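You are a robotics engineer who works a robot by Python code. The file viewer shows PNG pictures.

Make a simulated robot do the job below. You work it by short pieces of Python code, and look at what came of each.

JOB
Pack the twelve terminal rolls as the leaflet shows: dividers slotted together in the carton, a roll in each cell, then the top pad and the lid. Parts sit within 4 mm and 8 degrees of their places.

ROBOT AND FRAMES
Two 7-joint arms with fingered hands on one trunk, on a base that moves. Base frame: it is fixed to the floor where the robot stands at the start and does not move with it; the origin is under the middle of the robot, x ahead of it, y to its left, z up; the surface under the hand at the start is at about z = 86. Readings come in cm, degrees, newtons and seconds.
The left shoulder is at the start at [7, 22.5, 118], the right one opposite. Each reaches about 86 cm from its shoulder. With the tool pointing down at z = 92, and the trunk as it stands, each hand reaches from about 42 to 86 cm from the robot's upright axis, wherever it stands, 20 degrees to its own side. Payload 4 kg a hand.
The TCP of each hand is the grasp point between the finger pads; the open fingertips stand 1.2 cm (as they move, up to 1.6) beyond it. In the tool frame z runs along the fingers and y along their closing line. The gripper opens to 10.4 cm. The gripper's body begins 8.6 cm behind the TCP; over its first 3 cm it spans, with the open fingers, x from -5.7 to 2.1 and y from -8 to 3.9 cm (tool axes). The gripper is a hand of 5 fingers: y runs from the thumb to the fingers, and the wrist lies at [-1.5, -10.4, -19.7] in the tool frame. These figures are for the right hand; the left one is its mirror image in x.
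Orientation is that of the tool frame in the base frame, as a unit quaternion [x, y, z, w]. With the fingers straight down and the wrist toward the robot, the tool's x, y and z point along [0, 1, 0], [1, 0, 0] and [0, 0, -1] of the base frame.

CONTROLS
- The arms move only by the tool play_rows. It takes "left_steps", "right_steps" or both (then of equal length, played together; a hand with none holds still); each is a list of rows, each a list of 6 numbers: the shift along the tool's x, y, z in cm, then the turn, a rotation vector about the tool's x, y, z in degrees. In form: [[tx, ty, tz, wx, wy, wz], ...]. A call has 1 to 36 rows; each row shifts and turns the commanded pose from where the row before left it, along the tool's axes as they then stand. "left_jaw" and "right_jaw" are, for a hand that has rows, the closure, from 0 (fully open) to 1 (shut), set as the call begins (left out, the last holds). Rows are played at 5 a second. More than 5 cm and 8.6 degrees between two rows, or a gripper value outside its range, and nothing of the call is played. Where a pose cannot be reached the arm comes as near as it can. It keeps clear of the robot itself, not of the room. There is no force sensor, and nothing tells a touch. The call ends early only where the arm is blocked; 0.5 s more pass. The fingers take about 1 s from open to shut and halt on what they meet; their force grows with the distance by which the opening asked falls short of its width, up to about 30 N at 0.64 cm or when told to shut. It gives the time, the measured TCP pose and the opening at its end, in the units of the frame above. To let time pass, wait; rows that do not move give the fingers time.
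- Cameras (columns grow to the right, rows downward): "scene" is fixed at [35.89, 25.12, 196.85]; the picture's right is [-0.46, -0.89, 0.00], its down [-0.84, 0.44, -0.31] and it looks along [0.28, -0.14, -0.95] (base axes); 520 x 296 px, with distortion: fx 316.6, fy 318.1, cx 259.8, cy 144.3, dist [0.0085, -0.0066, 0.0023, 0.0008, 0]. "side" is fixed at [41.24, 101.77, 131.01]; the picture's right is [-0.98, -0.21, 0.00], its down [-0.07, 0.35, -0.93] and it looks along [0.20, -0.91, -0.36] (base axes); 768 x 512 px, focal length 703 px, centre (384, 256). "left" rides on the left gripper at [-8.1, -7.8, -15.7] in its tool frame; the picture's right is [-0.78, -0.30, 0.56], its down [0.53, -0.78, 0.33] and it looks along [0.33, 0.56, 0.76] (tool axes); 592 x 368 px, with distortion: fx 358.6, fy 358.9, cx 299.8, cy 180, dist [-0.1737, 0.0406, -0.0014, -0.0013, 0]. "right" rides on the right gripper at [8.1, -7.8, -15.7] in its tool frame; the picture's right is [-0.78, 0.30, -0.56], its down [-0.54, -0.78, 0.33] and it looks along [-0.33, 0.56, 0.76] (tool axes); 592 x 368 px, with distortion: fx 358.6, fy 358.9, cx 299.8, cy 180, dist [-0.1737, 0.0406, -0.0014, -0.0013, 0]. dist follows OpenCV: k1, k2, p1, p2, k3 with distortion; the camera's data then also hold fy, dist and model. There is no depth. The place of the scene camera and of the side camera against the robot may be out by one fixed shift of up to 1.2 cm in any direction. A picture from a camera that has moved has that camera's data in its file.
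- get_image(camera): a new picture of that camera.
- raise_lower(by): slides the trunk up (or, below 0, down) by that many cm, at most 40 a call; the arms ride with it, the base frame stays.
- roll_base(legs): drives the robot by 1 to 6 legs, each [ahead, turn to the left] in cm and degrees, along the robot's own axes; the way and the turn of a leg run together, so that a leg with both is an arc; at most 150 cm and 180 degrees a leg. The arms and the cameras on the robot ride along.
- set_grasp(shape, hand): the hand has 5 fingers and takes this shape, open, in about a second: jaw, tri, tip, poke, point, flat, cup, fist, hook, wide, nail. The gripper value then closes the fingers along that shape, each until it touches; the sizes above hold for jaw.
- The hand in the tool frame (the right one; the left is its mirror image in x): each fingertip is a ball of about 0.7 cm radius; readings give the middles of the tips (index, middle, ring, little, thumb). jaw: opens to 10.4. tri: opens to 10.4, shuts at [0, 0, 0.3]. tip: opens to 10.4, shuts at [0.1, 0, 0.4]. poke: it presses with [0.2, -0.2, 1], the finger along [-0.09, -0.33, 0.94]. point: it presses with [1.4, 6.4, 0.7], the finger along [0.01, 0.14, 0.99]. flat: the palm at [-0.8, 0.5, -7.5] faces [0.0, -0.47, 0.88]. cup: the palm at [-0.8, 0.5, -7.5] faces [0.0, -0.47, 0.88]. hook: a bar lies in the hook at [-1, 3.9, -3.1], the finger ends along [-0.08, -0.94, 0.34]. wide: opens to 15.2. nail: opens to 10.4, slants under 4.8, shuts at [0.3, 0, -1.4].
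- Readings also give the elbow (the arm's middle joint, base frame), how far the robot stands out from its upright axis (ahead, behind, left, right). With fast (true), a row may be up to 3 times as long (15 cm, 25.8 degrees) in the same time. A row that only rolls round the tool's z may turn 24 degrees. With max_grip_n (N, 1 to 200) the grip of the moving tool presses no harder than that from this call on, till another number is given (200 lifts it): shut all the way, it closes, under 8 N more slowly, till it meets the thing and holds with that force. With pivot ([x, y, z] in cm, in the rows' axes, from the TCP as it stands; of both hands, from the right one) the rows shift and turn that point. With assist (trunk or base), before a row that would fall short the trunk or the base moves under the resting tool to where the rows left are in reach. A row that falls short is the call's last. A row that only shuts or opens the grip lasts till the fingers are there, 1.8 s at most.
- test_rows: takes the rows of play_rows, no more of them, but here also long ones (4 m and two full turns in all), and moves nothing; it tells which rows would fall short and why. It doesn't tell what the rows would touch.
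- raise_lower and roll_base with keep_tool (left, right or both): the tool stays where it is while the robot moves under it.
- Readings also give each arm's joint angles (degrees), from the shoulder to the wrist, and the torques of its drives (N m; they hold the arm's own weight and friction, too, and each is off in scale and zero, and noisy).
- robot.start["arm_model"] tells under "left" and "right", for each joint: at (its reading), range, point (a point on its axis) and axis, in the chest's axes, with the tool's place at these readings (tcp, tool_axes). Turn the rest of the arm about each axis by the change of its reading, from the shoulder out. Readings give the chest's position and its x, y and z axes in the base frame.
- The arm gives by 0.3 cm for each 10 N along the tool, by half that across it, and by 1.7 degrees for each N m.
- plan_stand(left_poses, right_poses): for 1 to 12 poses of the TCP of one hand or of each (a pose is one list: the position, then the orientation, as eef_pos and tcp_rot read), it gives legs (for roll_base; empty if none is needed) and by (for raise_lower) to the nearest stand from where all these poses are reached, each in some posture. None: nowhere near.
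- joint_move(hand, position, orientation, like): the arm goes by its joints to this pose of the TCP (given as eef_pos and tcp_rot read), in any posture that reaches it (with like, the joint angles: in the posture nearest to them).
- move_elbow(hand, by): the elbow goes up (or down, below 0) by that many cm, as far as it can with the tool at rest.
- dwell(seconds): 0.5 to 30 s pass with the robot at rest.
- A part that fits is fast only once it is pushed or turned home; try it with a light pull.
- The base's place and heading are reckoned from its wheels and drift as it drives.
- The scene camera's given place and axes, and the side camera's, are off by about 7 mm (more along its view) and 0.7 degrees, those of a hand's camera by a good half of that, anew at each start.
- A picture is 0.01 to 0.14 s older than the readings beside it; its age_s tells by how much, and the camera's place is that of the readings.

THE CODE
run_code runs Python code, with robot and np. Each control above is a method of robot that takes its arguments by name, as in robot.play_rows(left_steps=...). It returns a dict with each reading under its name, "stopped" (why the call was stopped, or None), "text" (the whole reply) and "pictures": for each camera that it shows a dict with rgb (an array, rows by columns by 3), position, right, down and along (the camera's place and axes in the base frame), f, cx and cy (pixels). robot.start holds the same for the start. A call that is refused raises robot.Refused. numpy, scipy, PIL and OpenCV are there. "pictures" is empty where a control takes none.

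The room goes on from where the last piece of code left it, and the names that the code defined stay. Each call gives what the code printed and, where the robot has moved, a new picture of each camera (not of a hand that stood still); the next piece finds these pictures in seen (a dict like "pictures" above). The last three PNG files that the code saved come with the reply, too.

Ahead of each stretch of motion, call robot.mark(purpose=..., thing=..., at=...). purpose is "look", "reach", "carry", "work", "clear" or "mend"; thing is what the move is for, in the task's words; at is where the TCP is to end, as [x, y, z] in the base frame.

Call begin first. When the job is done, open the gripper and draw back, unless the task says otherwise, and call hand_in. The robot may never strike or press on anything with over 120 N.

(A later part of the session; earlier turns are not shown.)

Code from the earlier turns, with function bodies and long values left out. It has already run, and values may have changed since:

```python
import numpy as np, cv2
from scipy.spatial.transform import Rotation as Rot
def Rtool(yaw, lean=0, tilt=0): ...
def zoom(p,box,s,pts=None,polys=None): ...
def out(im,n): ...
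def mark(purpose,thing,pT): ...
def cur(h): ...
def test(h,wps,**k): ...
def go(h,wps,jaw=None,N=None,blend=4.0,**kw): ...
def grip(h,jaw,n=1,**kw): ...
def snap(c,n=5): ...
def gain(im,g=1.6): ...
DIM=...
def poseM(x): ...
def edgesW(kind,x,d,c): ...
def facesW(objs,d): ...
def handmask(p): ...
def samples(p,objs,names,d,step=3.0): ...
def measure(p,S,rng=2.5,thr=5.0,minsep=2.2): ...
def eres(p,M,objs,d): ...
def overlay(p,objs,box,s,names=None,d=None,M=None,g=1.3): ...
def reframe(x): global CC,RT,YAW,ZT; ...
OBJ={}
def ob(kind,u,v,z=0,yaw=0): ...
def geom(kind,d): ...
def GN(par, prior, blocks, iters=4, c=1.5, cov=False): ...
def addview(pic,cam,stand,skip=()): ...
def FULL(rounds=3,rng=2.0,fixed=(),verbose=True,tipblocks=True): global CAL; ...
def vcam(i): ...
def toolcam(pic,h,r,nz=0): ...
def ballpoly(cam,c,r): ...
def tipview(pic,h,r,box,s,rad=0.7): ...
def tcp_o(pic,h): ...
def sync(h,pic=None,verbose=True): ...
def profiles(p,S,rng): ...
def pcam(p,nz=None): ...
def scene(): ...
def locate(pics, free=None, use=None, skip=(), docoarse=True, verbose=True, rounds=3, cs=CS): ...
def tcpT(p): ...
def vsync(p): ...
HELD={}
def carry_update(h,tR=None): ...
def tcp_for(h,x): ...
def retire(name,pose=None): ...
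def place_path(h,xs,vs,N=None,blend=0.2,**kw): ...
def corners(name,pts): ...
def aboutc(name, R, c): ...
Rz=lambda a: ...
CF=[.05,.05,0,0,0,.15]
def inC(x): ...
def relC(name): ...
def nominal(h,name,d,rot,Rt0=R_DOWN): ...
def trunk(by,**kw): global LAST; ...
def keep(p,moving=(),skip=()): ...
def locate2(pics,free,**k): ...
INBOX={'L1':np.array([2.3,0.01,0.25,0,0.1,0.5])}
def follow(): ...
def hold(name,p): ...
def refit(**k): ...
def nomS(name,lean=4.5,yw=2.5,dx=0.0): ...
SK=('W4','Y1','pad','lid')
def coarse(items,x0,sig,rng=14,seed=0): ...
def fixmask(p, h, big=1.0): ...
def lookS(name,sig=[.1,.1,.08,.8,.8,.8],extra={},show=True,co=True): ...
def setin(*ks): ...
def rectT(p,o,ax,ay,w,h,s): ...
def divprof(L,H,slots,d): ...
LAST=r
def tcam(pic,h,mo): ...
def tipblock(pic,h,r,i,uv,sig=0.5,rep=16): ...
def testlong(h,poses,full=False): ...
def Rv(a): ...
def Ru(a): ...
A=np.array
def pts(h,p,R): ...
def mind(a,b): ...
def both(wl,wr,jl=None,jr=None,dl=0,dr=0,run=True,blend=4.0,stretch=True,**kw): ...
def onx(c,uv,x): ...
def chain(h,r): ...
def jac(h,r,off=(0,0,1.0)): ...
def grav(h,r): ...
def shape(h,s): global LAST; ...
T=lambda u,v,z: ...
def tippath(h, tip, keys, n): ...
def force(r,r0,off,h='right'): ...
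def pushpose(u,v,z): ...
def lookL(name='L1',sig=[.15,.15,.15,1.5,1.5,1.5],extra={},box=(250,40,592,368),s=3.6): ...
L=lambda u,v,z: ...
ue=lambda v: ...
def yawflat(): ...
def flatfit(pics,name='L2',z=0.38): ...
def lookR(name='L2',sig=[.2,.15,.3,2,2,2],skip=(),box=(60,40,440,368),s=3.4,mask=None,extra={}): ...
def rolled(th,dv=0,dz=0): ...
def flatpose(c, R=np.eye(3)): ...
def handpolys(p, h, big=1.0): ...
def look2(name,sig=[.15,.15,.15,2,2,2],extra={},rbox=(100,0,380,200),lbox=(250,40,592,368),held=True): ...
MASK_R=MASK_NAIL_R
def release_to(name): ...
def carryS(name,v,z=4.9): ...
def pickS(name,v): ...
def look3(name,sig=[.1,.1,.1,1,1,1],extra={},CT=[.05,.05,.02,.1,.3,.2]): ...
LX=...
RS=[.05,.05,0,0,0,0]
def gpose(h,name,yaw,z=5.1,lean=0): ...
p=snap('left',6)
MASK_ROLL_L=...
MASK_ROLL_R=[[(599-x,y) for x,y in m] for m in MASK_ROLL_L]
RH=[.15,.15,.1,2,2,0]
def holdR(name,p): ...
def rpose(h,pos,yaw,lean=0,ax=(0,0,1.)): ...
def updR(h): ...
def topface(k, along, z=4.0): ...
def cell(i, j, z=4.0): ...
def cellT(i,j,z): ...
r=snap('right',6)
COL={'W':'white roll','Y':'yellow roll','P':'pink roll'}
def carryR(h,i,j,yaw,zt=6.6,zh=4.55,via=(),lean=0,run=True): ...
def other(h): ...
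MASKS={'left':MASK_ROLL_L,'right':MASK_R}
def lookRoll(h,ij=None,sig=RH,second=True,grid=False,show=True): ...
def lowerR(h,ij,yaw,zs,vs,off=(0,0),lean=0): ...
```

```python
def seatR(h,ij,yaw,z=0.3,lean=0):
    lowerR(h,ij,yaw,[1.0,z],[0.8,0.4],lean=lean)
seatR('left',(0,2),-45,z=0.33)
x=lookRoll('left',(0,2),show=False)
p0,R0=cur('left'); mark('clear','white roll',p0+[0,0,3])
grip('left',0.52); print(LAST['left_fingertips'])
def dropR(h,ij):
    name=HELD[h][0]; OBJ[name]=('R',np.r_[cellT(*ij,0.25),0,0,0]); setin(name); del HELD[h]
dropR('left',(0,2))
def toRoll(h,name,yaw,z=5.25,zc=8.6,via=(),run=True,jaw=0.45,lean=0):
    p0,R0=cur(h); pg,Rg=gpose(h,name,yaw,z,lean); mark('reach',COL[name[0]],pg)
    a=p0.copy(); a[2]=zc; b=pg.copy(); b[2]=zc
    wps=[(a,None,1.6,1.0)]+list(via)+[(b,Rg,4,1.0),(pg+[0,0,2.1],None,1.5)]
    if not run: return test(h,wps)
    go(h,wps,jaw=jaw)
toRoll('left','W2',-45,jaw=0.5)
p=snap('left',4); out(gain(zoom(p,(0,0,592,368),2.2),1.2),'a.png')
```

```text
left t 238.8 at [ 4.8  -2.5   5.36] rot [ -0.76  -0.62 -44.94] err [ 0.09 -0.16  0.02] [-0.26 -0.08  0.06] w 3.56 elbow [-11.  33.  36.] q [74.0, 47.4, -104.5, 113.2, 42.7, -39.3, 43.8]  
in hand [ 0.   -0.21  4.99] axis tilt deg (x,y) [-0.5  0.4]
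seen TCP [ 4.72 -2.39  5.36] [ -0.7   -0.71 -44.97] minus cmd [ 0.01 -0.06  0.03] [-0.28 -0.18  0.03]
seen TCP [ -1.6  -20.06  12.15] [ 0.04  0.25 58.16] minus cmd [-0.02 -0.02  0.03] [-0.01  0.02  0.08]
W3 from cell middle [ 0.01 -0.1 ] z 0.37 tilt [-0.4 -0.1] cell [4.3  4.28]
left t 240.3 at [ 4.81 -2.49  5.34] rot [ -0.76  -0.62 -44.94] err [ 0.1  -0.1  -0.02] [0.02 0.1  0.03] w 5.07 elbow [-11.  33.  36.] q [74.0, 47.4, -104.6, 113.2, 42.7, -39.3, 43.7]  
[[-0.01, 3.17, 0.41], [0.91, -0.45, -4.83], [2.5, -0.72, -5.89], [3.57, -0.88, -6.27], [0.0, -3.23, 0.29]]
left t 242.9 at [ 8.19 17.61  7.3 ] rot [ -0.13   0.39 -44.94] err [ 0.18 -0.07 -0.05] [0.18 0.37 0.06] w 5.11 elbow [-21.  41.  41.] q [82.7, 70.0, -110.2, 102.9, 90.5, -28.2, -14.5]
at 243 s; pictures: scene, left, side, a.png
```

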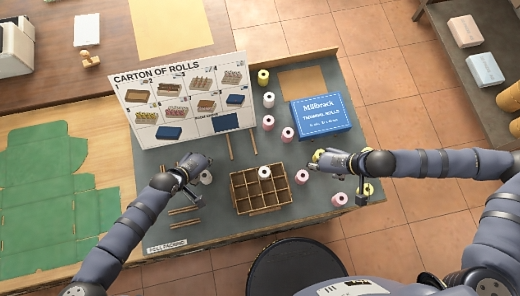

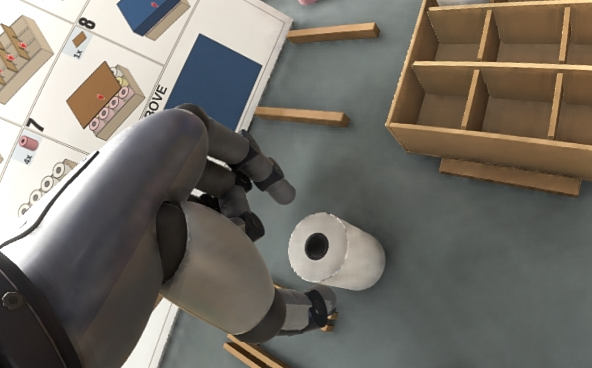

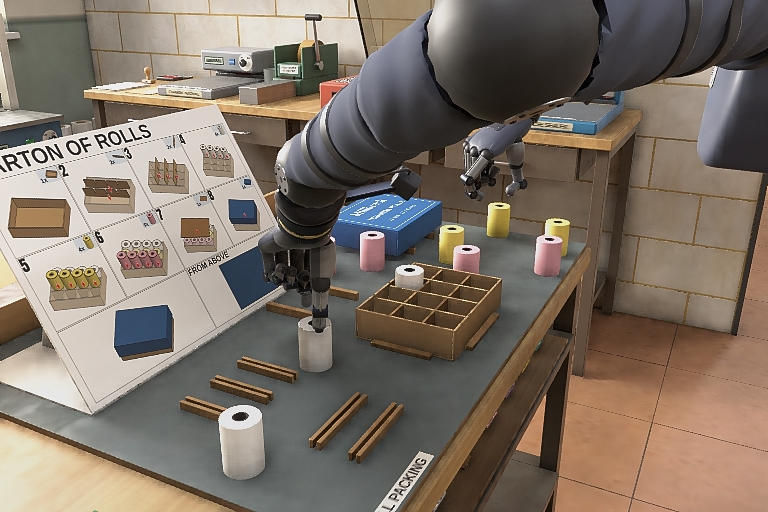

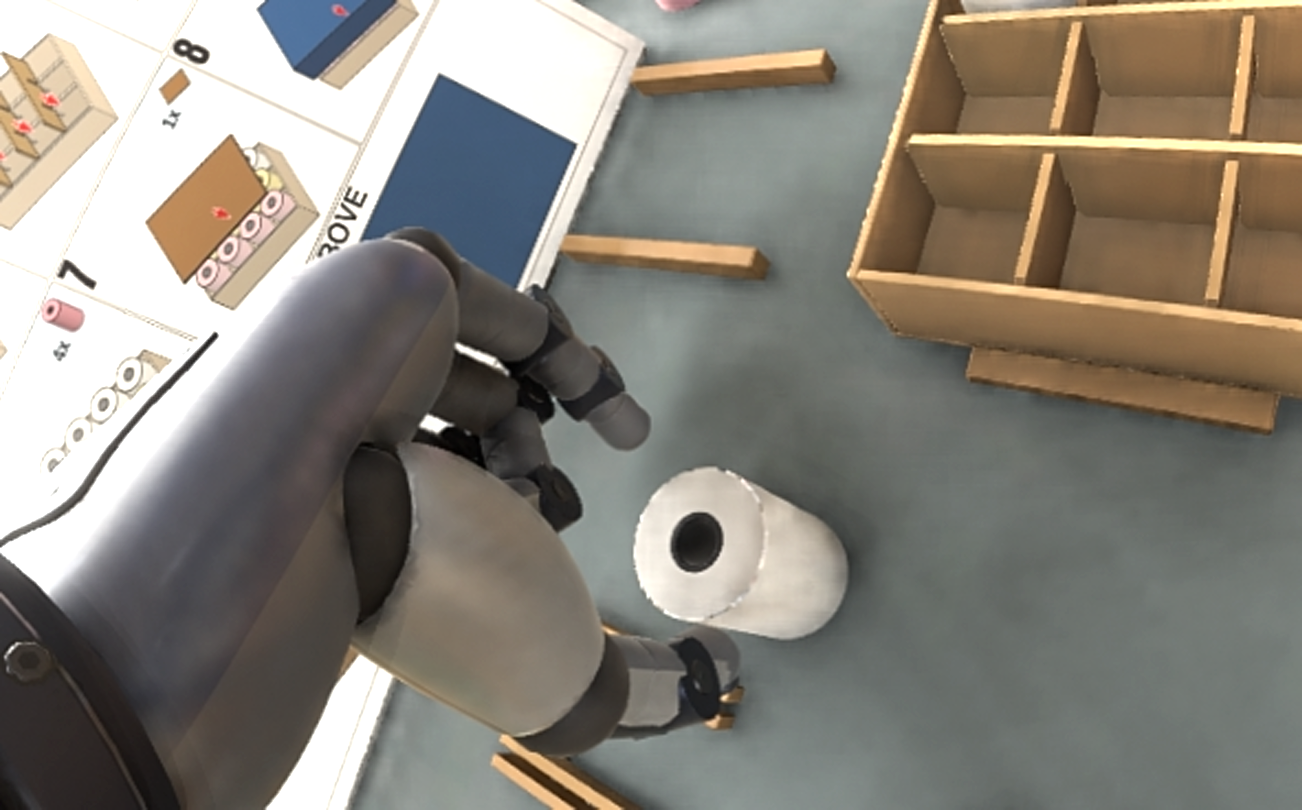

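```python
MASK_HALF_L=[(A(m)/2.2).round().astype(int).tolist() for m in [[(0,540),(60,565),(310,250),(390,220),(450,225),(490,262),(555,280),(625,355),(660,420),(640,458),(600,455),(590,530),(610,620),(700,622),(748,640),(750,730),(620,745),(560,765),(360,660),(280,815),(0,815)]]]
MASK_HALF_R=[[(599-x,y) for x,y in m] for m in MASK_HALF_L]
def pickR(h,name,yaw,z=5.25,lean=0,second=False,skip=None,N=8):
    p=snap(h,4); p['mask']=MASK_HALF_L if h=='left' else MASK_HALF_R; sk=tuple(k for k in (SK if skip is None else skip) if k!=name)
    locate2([p],free={name:RS},skip=sk); vsync(p)
    pg,Rg=gpose(h,name,yaw,z,lean); mark('reach',COL[name[0]],pg)
    go(h,[(pg,Rg,0.8)]); grip(h,1.0,max_grip_n=N)
    p=snap(h,4); p['mask']=MASK_ROLL_L if h=='left' else MASK_ROLL_R
    locate2([p],free={name:[.15,.15,.03,1,1,0]},skip=sk); holdR(name,p); vsync(p); print(LAST[h+'_fingertips'][0],LAST[h+'_fingertips'][4],LAST[h+'_opening'] if h+'_opening' in LAST else '')
    return p
p=pickR('left','W2',-45)
d=HELD['left'][1]
if abs(d[0])<0.3 and abs(d[1])<0.5:
    carryR('left',0,1,-45,zt=5.6)
    x=lookRoll('left',(0,1))
```

```text
left nz [ 0.09  0.03 -0.02 -0.12 -0.04  0.07] {'C': (302, 0.17), 'L1': (122, 0.09), 'L2': (73, 1.04), 'S1': (214, 0.37), 'S3': (137, 0.18), 'W2': (148, 0.25), 'W3': (1, 0.27)}
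  W2 [ 7.83 17.69  0.    0.    0.    0.09] +- [0.01 0.01 0.   0.   0.   0.  ]
seen TCP [ 8.   17.64  7.3 ] [ -0.04   0.34 -44.9 ] minus cmd [-0.01 -0.04 -0.05] [0.21 0.27 0.1 ]
left t 244.0 at [ 7.98 17.83  5.24] rot [  0.08  -0.14 -44.94] err [ 0.1   0.09 -0.01] [-0.04 -0.16  0.06] w 5.11 elbow [-21.  41.  40.] q [79.9, 69.2, -110.6, 101.4, 90.0, -25.0, -15.5]  
left t 245.3 at [ 7.97 17.81  5.25] rot [  0.08  -0.14 -44.94] err [ 0.09  0.08 -0.  ] [-0.04 -0.16  0.06] w 3.85 elbow [-21.  41.  40.] q [80.0, 69.3, -110.6, 101.4, 90.0, -25.0, -15.5]  
left nz [ 0.09  0.07 -0.08 -0.15 -0.17  0.07] {'C': (298, 0.18), 'L1': (105, 0.09), 'L2': (99, 1.16), 'S1': (235, 0.32), 'S3': (62, 0.51), 'W2': (127, 0.22)}
  W2 [ 7.68 17.77  0.    0.13  0.72  0.09] +- [0.02 0.02 0.03 0.18 0.19 0.  ]
in hand [-0.17 -0.06  5.33] axis tilt deg (x,y) [0.7 0.6]
seen TCP [ 7.82 17.83  5.33] [  0.31  -0.03 -44.9 ] minus cmd [-0.06  0.1   0.08] [ 0.19 -0.24  0.1 ]
[-0.06, 2.48, 0.45] [-0.07, -2.6, 0.26] 
left t 247.7 at [ 4.8   2.39 10.08] rot [  0.15  -0.75 -45.41] err [ 0.19 -0.02  0.2 ] [-0.48  0.32 -0.42] w 3.54 elbow [-15.  37.  40.] q [84.6, 56.7, -108.6, 119.1, 53.7, -37.9, 35.2]  
left nz [ 0.09  0.01 -0.21  0.13 -0.1  -0.11] {'C': (544, 0.18), 'L1': (275, 0.14), 'L2': (265, 0.58), 'S1': (198, 0.17), 'S2': (163, 0.09), 'S3': (178, 0.1), 'W2': (121, 0.35), 'W3': (106, 0.32), 'P1': (104, 0.49), 'P2': (152, 0.22), 'P3': (142, 0.5), 'Y2': (18, 0.05)}
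right nz [ 0.01 -0.03 -0.06 -0.04 -0.13 -0.12] {'C': (257, 0.14), 'L1': (95, 0.17), 'L2': (99, 0.34), 'S1': (34, 0.2), 'S2': (148, 0.11), 'S3': (111, 0.08), 'W2': (34, 0.12), 'W3': (103, 0.31), 'P3': (141, 0.38), 'Y2': (19, 0.39), 'P4': (86, 0.37)}
  W2 [ 4.57  2.32  4.65 -0.18 -0.5   0.  ] +- [0.02 0.02 0.03 0.2  0.19 0.  ]
  C [-0.05  0.06  0.    0.    0.    0.3 ] +- [0.   0.   0.   0.   0.   0.03]
in hand [-0.11 -0.04  5.37] axis tilt deg (x,y) [-0.1  0.5]
seen TCP [ 4.61  2.43 10.03] [  0.09  -0.97 -45.31] minus cmd [-0.    0.03  0.15] [-0.69  0.21 -0.32]
seen TCP [ -1.59 -20.04  12.15] [ 0.05  0.29 58.24] minus cmd [ 0.01  0.02 -0.  ] [-0.03  0.03  0.08]
W2 from cell middle [ 0.06 -0.02] z 4.65 tilt [-0.2 -0.5] cell [4.31 4.24]
at 248 s; pictures: scene, left, side, a.png, b.png
```

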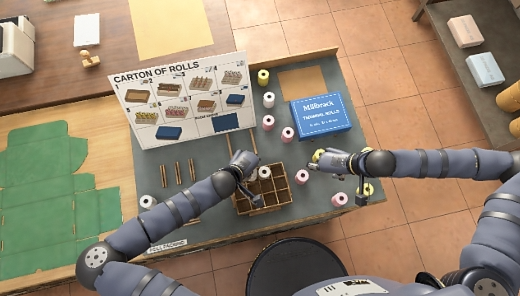

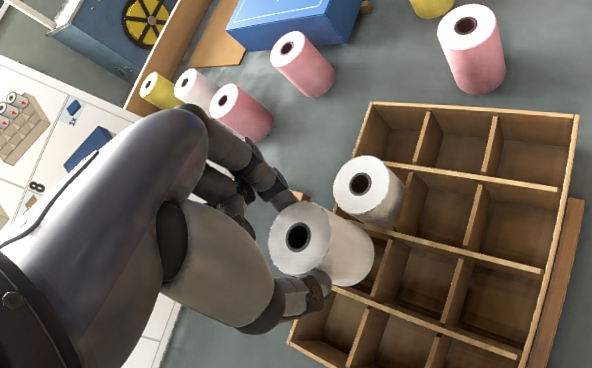

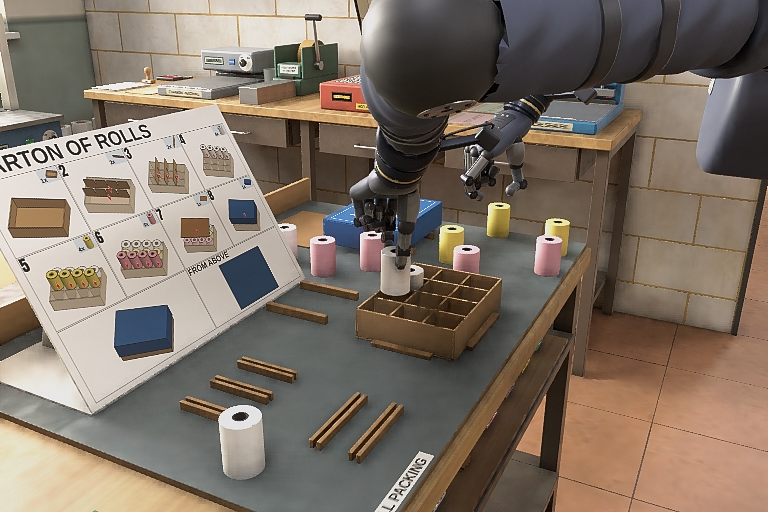

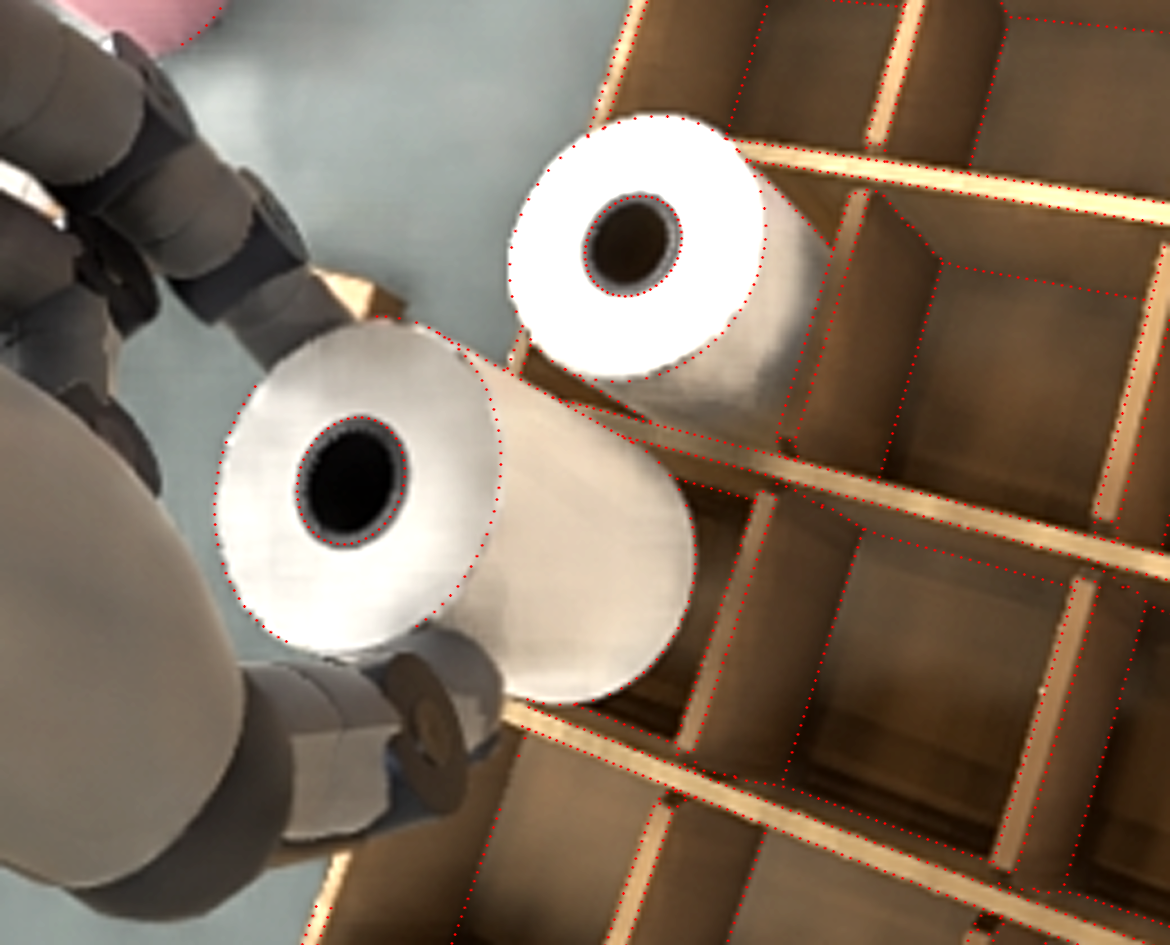

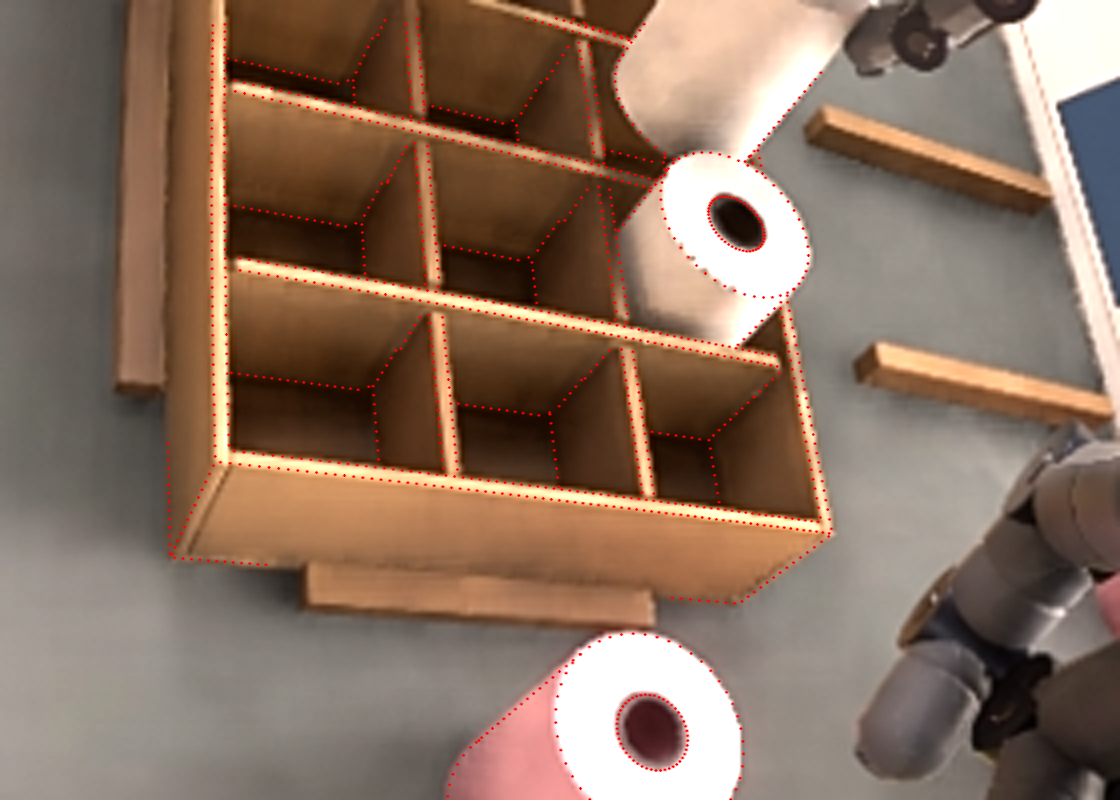

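```python
LX={'L1':[.05,.05,0.01,0.05,.8,.2],'L2':[.05,.05,0.01,0.05,.8,.2],'S3':[.05,.05,.01,.8,.1,.3],'S2':[.05,.05,.01,.8,.1,.3],'S1':[.05,.05,.01,.8,.1,.3]}
def inboxfree(): return {**LX,**{k:[.06,.06,0,0,0,0] for k in INBOX if k[0] in 'WYP'}}
def lookRoll(h,ij=None,sig=RH,second=True,show=True,side=False):
    name=HELD[h][0]; p=snap(h,4); p['mask']=MASK_ROLL_L if h=='left' else MASK_ROLL_R; pics=[p]
    if second: r=snap(other(h),4); r['mask']=MASKS[other(h)]+handpolys(r,h,1.15); pics.append(r)
    if side: s=snap('side'); fixmask(s,h); pics.append(s)
    locate(pics,free={name:sig,'C':CF},skip=SK+tuple(INBOX),verbose=False); follow()
    locate(pics,free={name:[.08,.08,.08,1,1,0],'C':CF,**inboxfree()},skip=SK,docoarse=False,verbose=False)
    setin(*list(INBOX)); holdR(name,p); vsync(p)
    if second: vsync(r)
    x=relC(name)
    if show: 
        for q in pics: print(q['cam'],q['nz'],{s['nm']:float(np.median(abs(eres(pcam(q),[s],scene(),DIM))).round(2)) for s in q['M']})
    print('C',OBJ['C'][1][[0,1,5]])
    if ij: print(name,'from cell middle',(x[:2]-cell(*ij)[0]).round(2),'z',x[2].round(2),'tilt',x[3:5].round(1),'cell',cell(*ij)[1].round(2))
    if show:
        out(overlay(pcam(p),scene(),(220,130,480,340) if h=='left' else (120,130,380,340),4.5),'a.png')
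        if second: out(overlay(pcam(r),scene(),(100,0,380,200) if h=='left' else (220,0,500,200),4),'b.png')
    return x
x=lookRoll('left',(0,1)); x=lookRoll('left',(0,1)); print(INBOX)
```

```text
in hand [-0.12 -0.04  5.36] axis tilt deg (x,y) [-0.2  0.4]
seen TCP [ 4.71  2.36 10.01] [  0.04  -0.83 -45.4 ] minus cmd [ 0.1  -0.06 -0.01] [ 0.07  0.13 -0.09]
seen TCP [ -1.56 -20.05  12.1 ] [ 0.    0.23 58.03] minus cmd [ 0.03 -0.01 -0.05] [ 0.03 -0.07 -0.21]
left [-0.01 -0.08 -0.12  0.09  0.05 -0.02] {'C': 0.16, 'L1': 0.08, 'L2': 0.09, 'S1': 0.08, 'S2': 0.08, 'S3': 0.08, 'W2': 0.33, 'W3': 0.38, 'P1': 0.23, 'P2': 0.18, 'P3': 0.21, 'Y2': 0.09}
right [-0.03 -0.02 -0.01 -0.12  0.01  0.03] {'C': 0.15, 'L1': 0.11, 'L2': 0.1, 'S1': 0.1, 'S2': 0.11, 'S3': 0.07, 'W2': 0.12, 'W3': 0.23, 'P3': 0.16, 'Y2': 0.12, 'P4': 0.28}
C [0.04 0.02 0.19]
W2 from cell middle [ 0.06 -0.03] z 4.65 tilt [-0.2 -0.4] cell [4.31 4.25]
in hand [-0.12 -0.04  5.36] axis tilt deg (x,y) [-0.2  0.4]
seen TCP [ 4.71  2.36 10.01] [  0.04  -0.83 -45.4 ] minus cmd [ 0. -0. -0.] [ 0.  0. -0.]
seen TCP [ -1.56 -20.05  12.1 ] [ 0.    0.23 58.02] minus cmd [ 0.  0. -0.] [-0.   -0.   -0.01]
left [-0.01 -0.08 -0.12  0.08  0.05 -0.02] {'C': 0.16, 'L1': 0.07, 'L2': 0.09, 'S1': 0.07, 'S2': 0.08, 'S3': 0.08, 'W2': 0.33, 'W3': 0.37, 'P1': 0.23, 'P2': 0.19, 'P3': 0.21, 'Y2': 0.1}
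right [-0.03 -0.03 -0.   -0.12  0.02  0.04] {'C': 0.16, 'L1': 0.11, 'L2': 0.1, 'S1': 0.11, 'S2': 0.11, 'S3': 0.07, 'W2': 0.13, 'W3': 0.22, 'P3': 0.16, 'Y2': 0.1, 'P4': 0.29}
C [0.04 0.02 0.19]
W2 from cell middle [ 0.06 -0.03] z 4.65 tilt [-0.2 -0.4] cell [4.31 4.25]
{'L1': array([ 2.26, -0.04,  0.27,  0.01,  0.15,  0.06]), 'L2': array([-2.27, -0.04,  0.27, -0.03,  0.07,  0.36]), 'S3': array([-0.05, -0.06,  0.26, -0.19, -0.01,  0.26]), 'S2': array([ 0.03, -4.61,  0.26,  0.05, -0.03,  0.22]), 'S1': array([-0.05,  4.46,  0.23, -0.95, -0.14,  0.07]), 'W3': array([ 4.59, -2.3 ,  0.25,  0.  ,  0.  , -0.25])}
at 248 s; pictures: a.png, b.png
```

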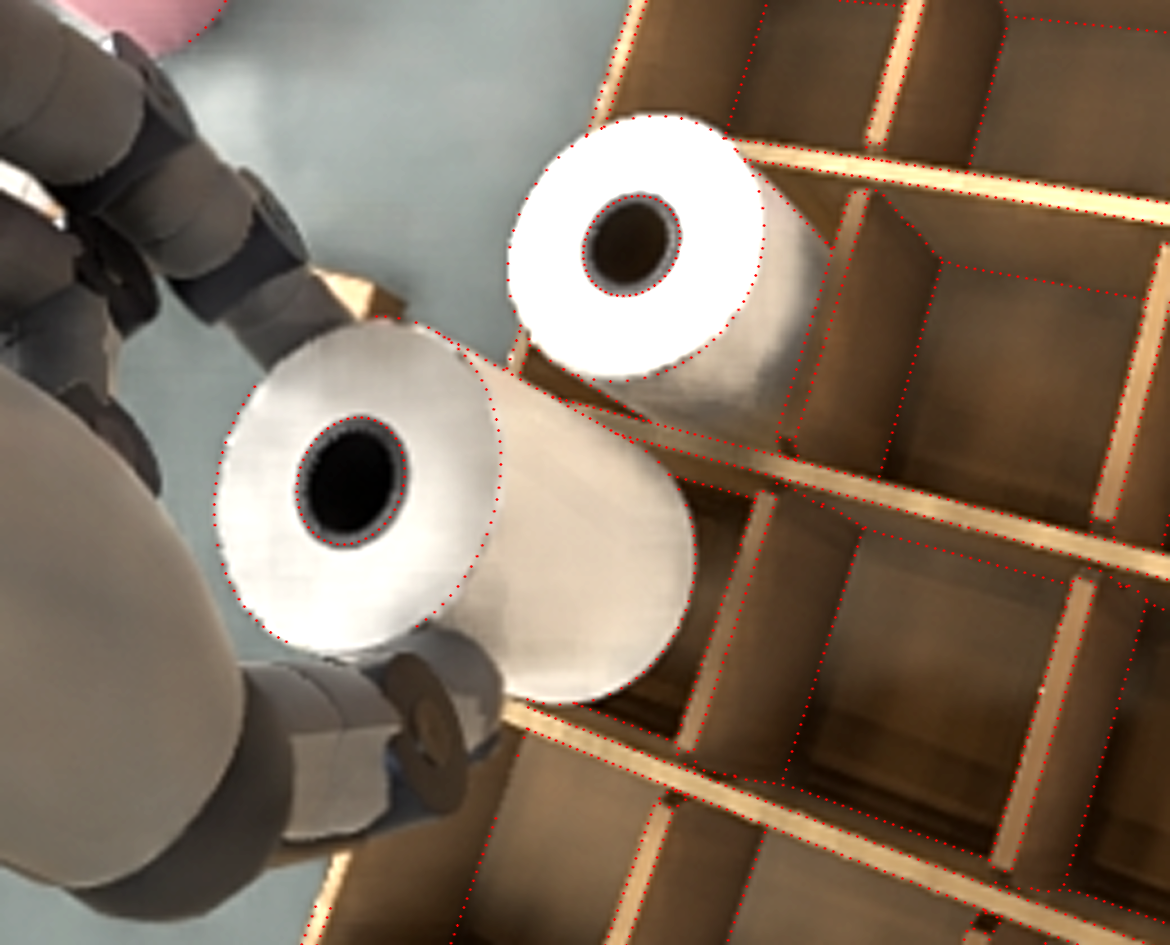

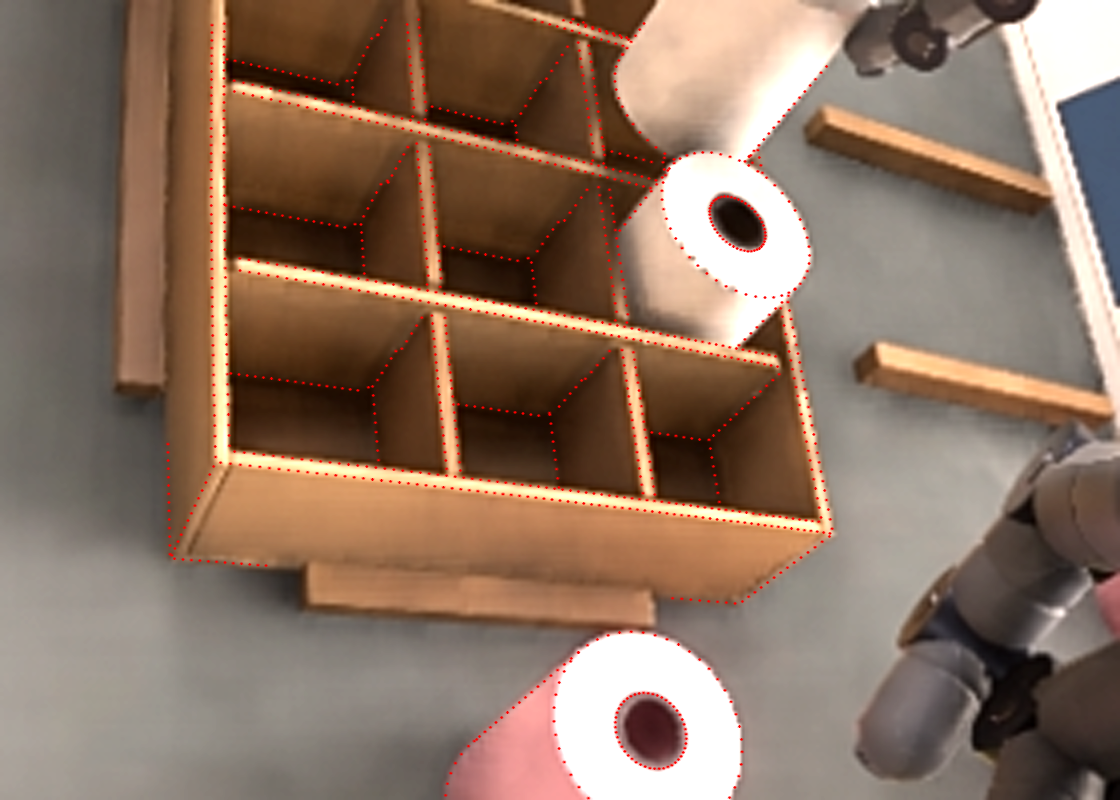

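```python
def insertR(h,ij,yaw,lean=0,second=True,release=True,side=False):
    name=HELD[h][0]; d0=HELD[h][1].copy()
    lowerR(h,ij,yaw,[4.4,3.3],[0.2,0.35],lean=lean)
    x=lookRoll(h,ij,second=second,side=side)
    if abs(x[2]-3.3)>0.3 or max(abs(x[3:5]))>2.5 or np.linalg.norm(HELD[h][1]-d0)>0.2: print('NOT ENTERED'); return False
    seatR(h,ij,yaw,z=0.28,lean=lean)
    x=lookRoll(h,ij,second=second,show=False,side=side)
    if x[2]>0.6: print('NOT DOWN'); return False
    if release:
        p0,R0=cur(h); mark('clear',COL[name[0]],p0+[0,0,3]); grip(h,0.52); dropR(h,ij)
    return True
if insertR('left',(0,1),-45):
    toRoll('left','W1',-45,jaw=None)
```

```text
left t 249.0 at [4.86 2.38 8.56] rot [  0.46  -0.48 -44.83] err [ 0.16  0.01 -0.1 ] [ 0.39 -0.48  0.17] w 3.54 elbow [-14.  37.  39.] q [82.3, 56.1, -108.5, 118.2, 50.4, -37.7, 37.0]  
in hand [-0.09 -0.05  5.33] axis tilt deg (x,y) [-0.2  0.5]
seen TCP [4.71 2.44 8.57] [  0.45  -0.55 -44.93] minus cmd [ 0.02  0.07 -0.09] [ 0.33 -0.52  0.07]
seen TCP [ -1.57 -20.05  12.11] [ 0.02  0.23 58.02] minus cmd [-0.01  0.01  0.01] [ 0.01  0.01 -0.01]
left [-0.08 -0.1  -0.14  0.08  0.01 -0.03] {'C': 0.15, 'L1': 0.08, 'L2': 0.08, 'S1': 0.08, 'S2': 0.09, 'S3': 0.1, 'W2': 0.32, 'W3': 0.35, 'P1': 0.25, 'P2': 0.19, 'P3': 0.14, 'Y2': 0.16}
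right [-0.02 -0.02 -0.01 -0.12 -0.    0.06] {'C': 0.13, 'L1': 0.1, 'L2': 0.1, 'S1': 0.17, 'S2': 0.1, 'S3': 0.07, 'W2': 0.19, 'W3': 0.25, 'P3': 0.14, 'Y2': 0.06, 'P4': 0.3}
C [0.05 0.02 0.15]
W2 from cell middle [0.07 0.12] z 3.24 tilt [ 0.4 -0.5] cell [4.31 4.26]
left t 250.5 at [4.8  2.27 5.7 ] rot [ -0.12  -0.44 -44.94] err [ 0.11 -0.09  0.09] [ 0.09 -0.06  0.06] w 3.54 elbow [-14.  36.  38.] q [76.6, 53.9, -108.5, 113.9, 45.5, -34.3, 38.7]  
in hand [-0.12 -0.06  5.3 ] axis tilt deg (x,y) [-0.2 -0.1]
seen TCP [4.77 2.26 5.62] [ -0.23  -0.42 -44.92] minus cmd [ 0.07 -0.1   0.02] [0.03 0.04 0.08]
seen TCP [ -1.58 -20.05  12.12] [ 0.01  0.21 58.01] minus cmd [-0.01 -0.    0.01] [ 0.01 -0.02 -0.  ]
C [0.05 0.02 0.16]
W2 from cell middle [ 0.04 -0.12] z 0.32 tilt [-0.4 -0.3] cell [4.31 4.25]
left t 252.0 at [4.77 2.28 5.66] rot [ -0.28  -0.16 -44.94] err [0.01 0.01 0.03] [ 0.15  0.21 -0.02] w 4.96 elbow [-14.  36.  38.] q [76.6, 53.9, -108.5, 113.9, 45.4, -34.3, 38.7]  
left t 255.4 at [ 3.73 37.91  7.25] rot [ -0.08   0.14 -44.83] err [ 0.02  0.27 -0.1 ] [0.04 0.16 0.17] w 4.97 elbow [-29.  44.  42.] q [76.5, 85.3, -105.4, 83.3, 133.2, -40.9, -72.0]
at 255 s; pictures: scene, left, side, a.png, b.png
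```

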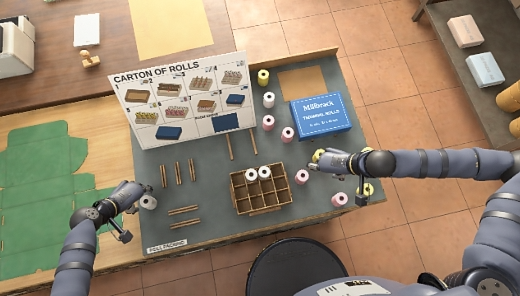

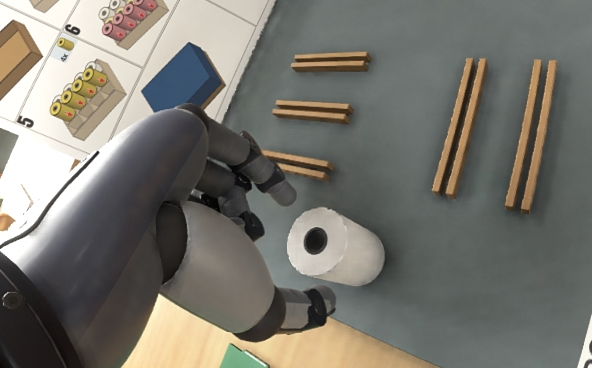

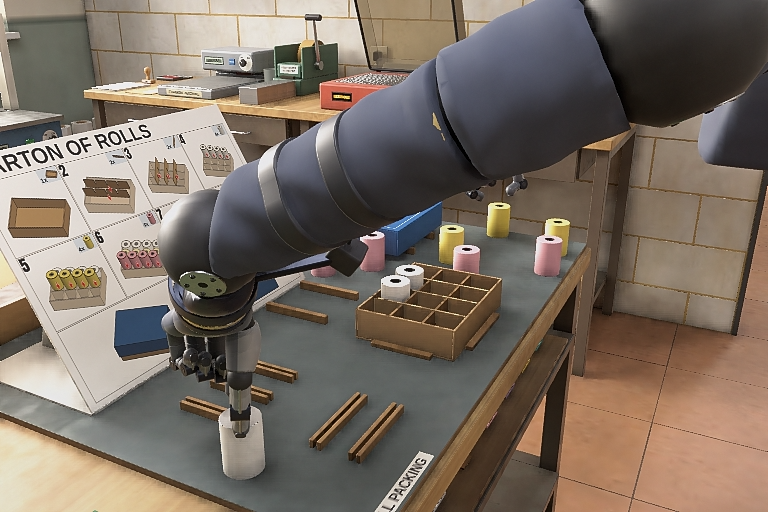

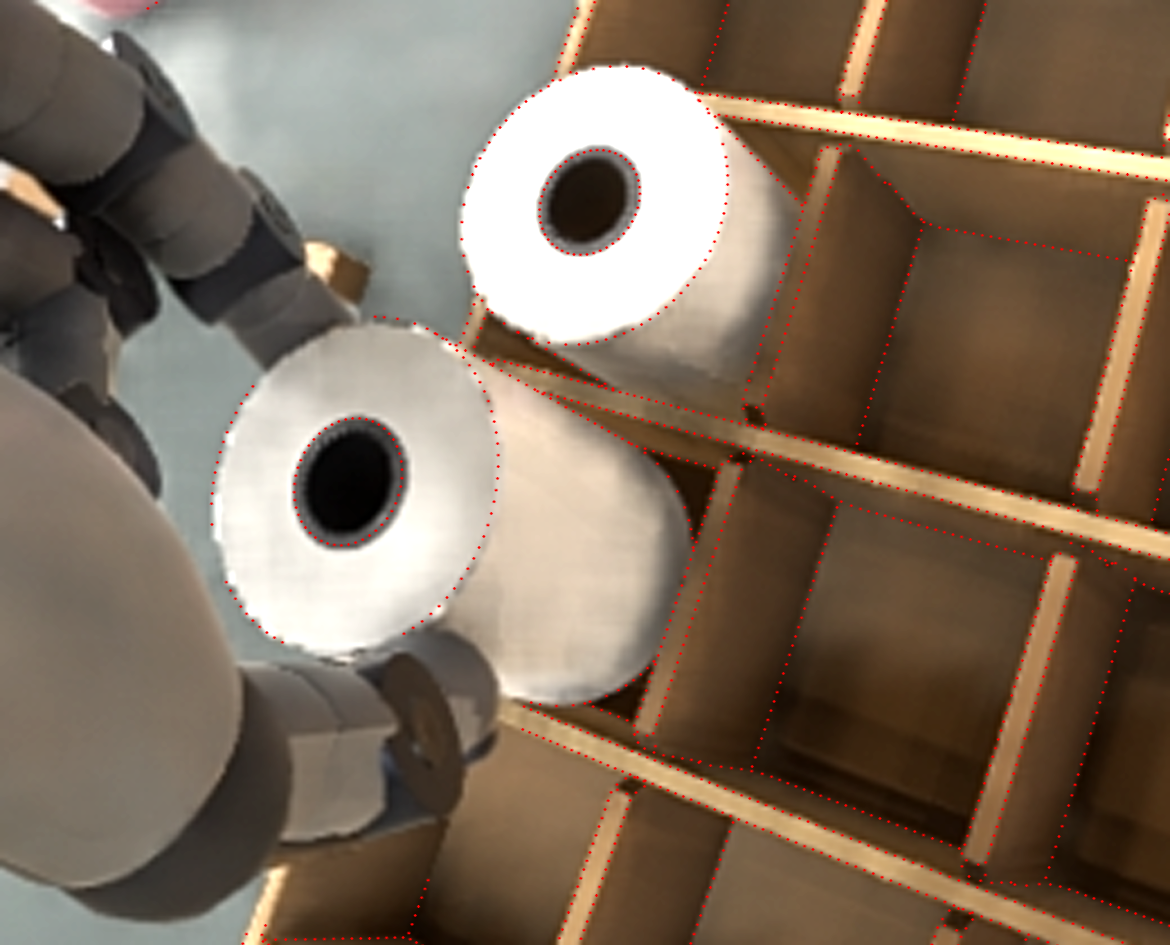

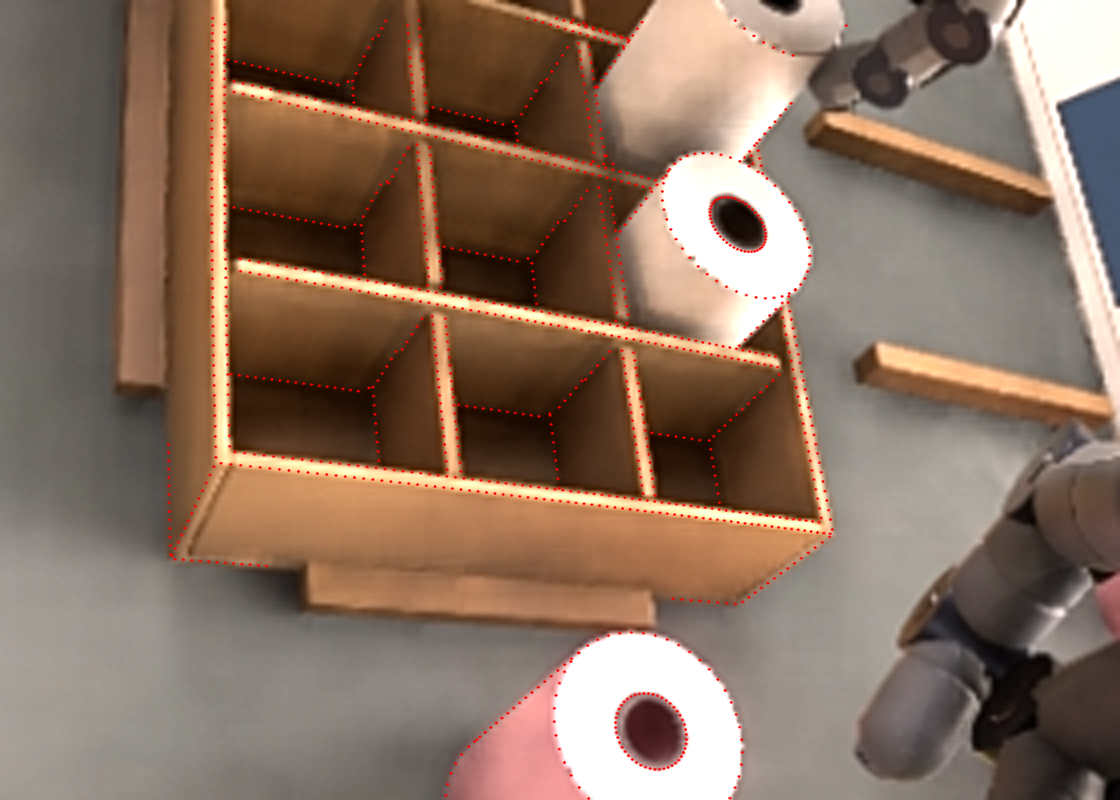

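```python
p=pickR('left','W1',-45)
d=HELD['left'][1]
if abs(d[0])<0.3 and abs(d[1])<0.5:
    carryR('left',0,0,-45,zt=5.6)
    x=lookRoll('left',(0,0),side=True)
```

```text
left nz [ 0.03 -0.03 -0.04  0.01  0.05 -0.01] {'W1': (144, 0.16)}
  W1 [ 3.7  37.62  0.    0.    0.    0.09] +- [0.04 0.04 0.   0.   0.   0.  ]
seen TCP [ 3.74 37.84  7.18] [ -0.11   0.18 -44.91] minus cmd [ 0.03  0.19 -0.17] [0.05 0.2  0.09]
left t 256.9 at [ 3.8  37.44  5.34] rot [ -0.22   0.06 -44.83] err [ 0.06 -0.22  0.09] [-0.11  0.2   0.17] w 4.97 elbow [-29.  43.  41.] q [73.7, 83.6, -105.8, 81.8, 136.2, -38.6, -75.1]  
left t 258.4 at [ 3.78 37.46  5.32] rot [ -0.08   0.14 -44.83] err [ 0.04 -0.2   0.07] [0.04 0.16 0.17] w 3.57 elbow [-29.  43.  41.] q [73.7, 83.6, -105.9, 81.8, 136.3, -38.6, -75.2]  
left nz [-0.   -0.    0.02  0.   -0.    0.  ] {'W1': (120, 0.15)}
  W1 [ 3.52 37.66  0.   -0.24 -0.49  0.09] +- [0.09 0.09 0.03 0.2  0.23 0.  ]
in hand [-0.1  -0.14  5.23] axis tilt deg (x,y) [-0.2 -0.6]
seen TCP [ 3.7  37.63  5.23] [ -0.03   0.08 -44.95] minus cmd [-0.04 -0.03 -0.02] [0.04 0.08 0.05]
[0.03, 2.27, 0.4] [0.03, -2.61, 0.25] 
left t 262.1 at [4.71 6.55 9.89] rot [ -0.32   0.56 -45.41] err [-0.11 -0.26  0.11] [-0.11  0.05 -0.41] w 3.31 elbow [-17.  39.  40.] q [78.1, 62.9, -102.4, 117.3, 60.7, -37.6, 22.3]  
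in hand [-0.02 -0.2   5.31] axis tilt deg (x,y) [-0.2  1. ]
seen TCP [4.58 6.53 9.95] [ -0.28   0.57 -45.33] minus cmd [-0.23 -0.28  0.17] [-0.08  0.03 -0.33]
seen TCP [ -1.57 -20.04  12.1 ] [ 0.    0.28 57.99] minus cmd [ 0.01  0.01 -0.02] [-0.07  0.03 -0.02]
left [ 0.07  0.08 -0.08  0.05 -0.01 -0.02] {'C': 0.17, 'L1': 0.1, 'L2': 0.07, 'S1': 0.09, 'S2': 0.09, 'S3': 0.1, 'W1': 0.32, 'W2': 0.3, 'W3': 0.26, 'P1': 0.32, 'P2': 0.16, 'P3': 0.09}
right [-0.03 -0.06  0.01 -0.19 -0.01  0.04] {'C': 0.14, 'L1': 0.11, 'L2': 0.1, 'S1': 0.1, 'S2': 0.11, 'S3': 0.08, 'W1': 0.16, 'W2': 0.18, 'W3': 0.21, 'P3': 0.17, 'Y2': 0.08, 'P4': 0.26}
side [0. 0. 0. 0. 0. 0.] {'C': 0.18, 'L1': 0.15, 'L2': 0.27, 'S1': 0.79, 'S2': 1.57, 'W1': 0.11, 'W2': 0.39, 'W3': 0.32, 'P1': 0.18, 'P2': 0.12, 'P3': 0.18, 'Y2': 0.2, 'P4': 0.16, 'Y3': 0.11, 'Y4': 0.19}
C [0.05 0.01 0.17]
W1 from cell middle [-0.22 -0.16] z 4.64 tilt [1.1 1.2] cell [4.32 4.35]
at 262 s; pictures: scene, left, side, a.png, b.png
```

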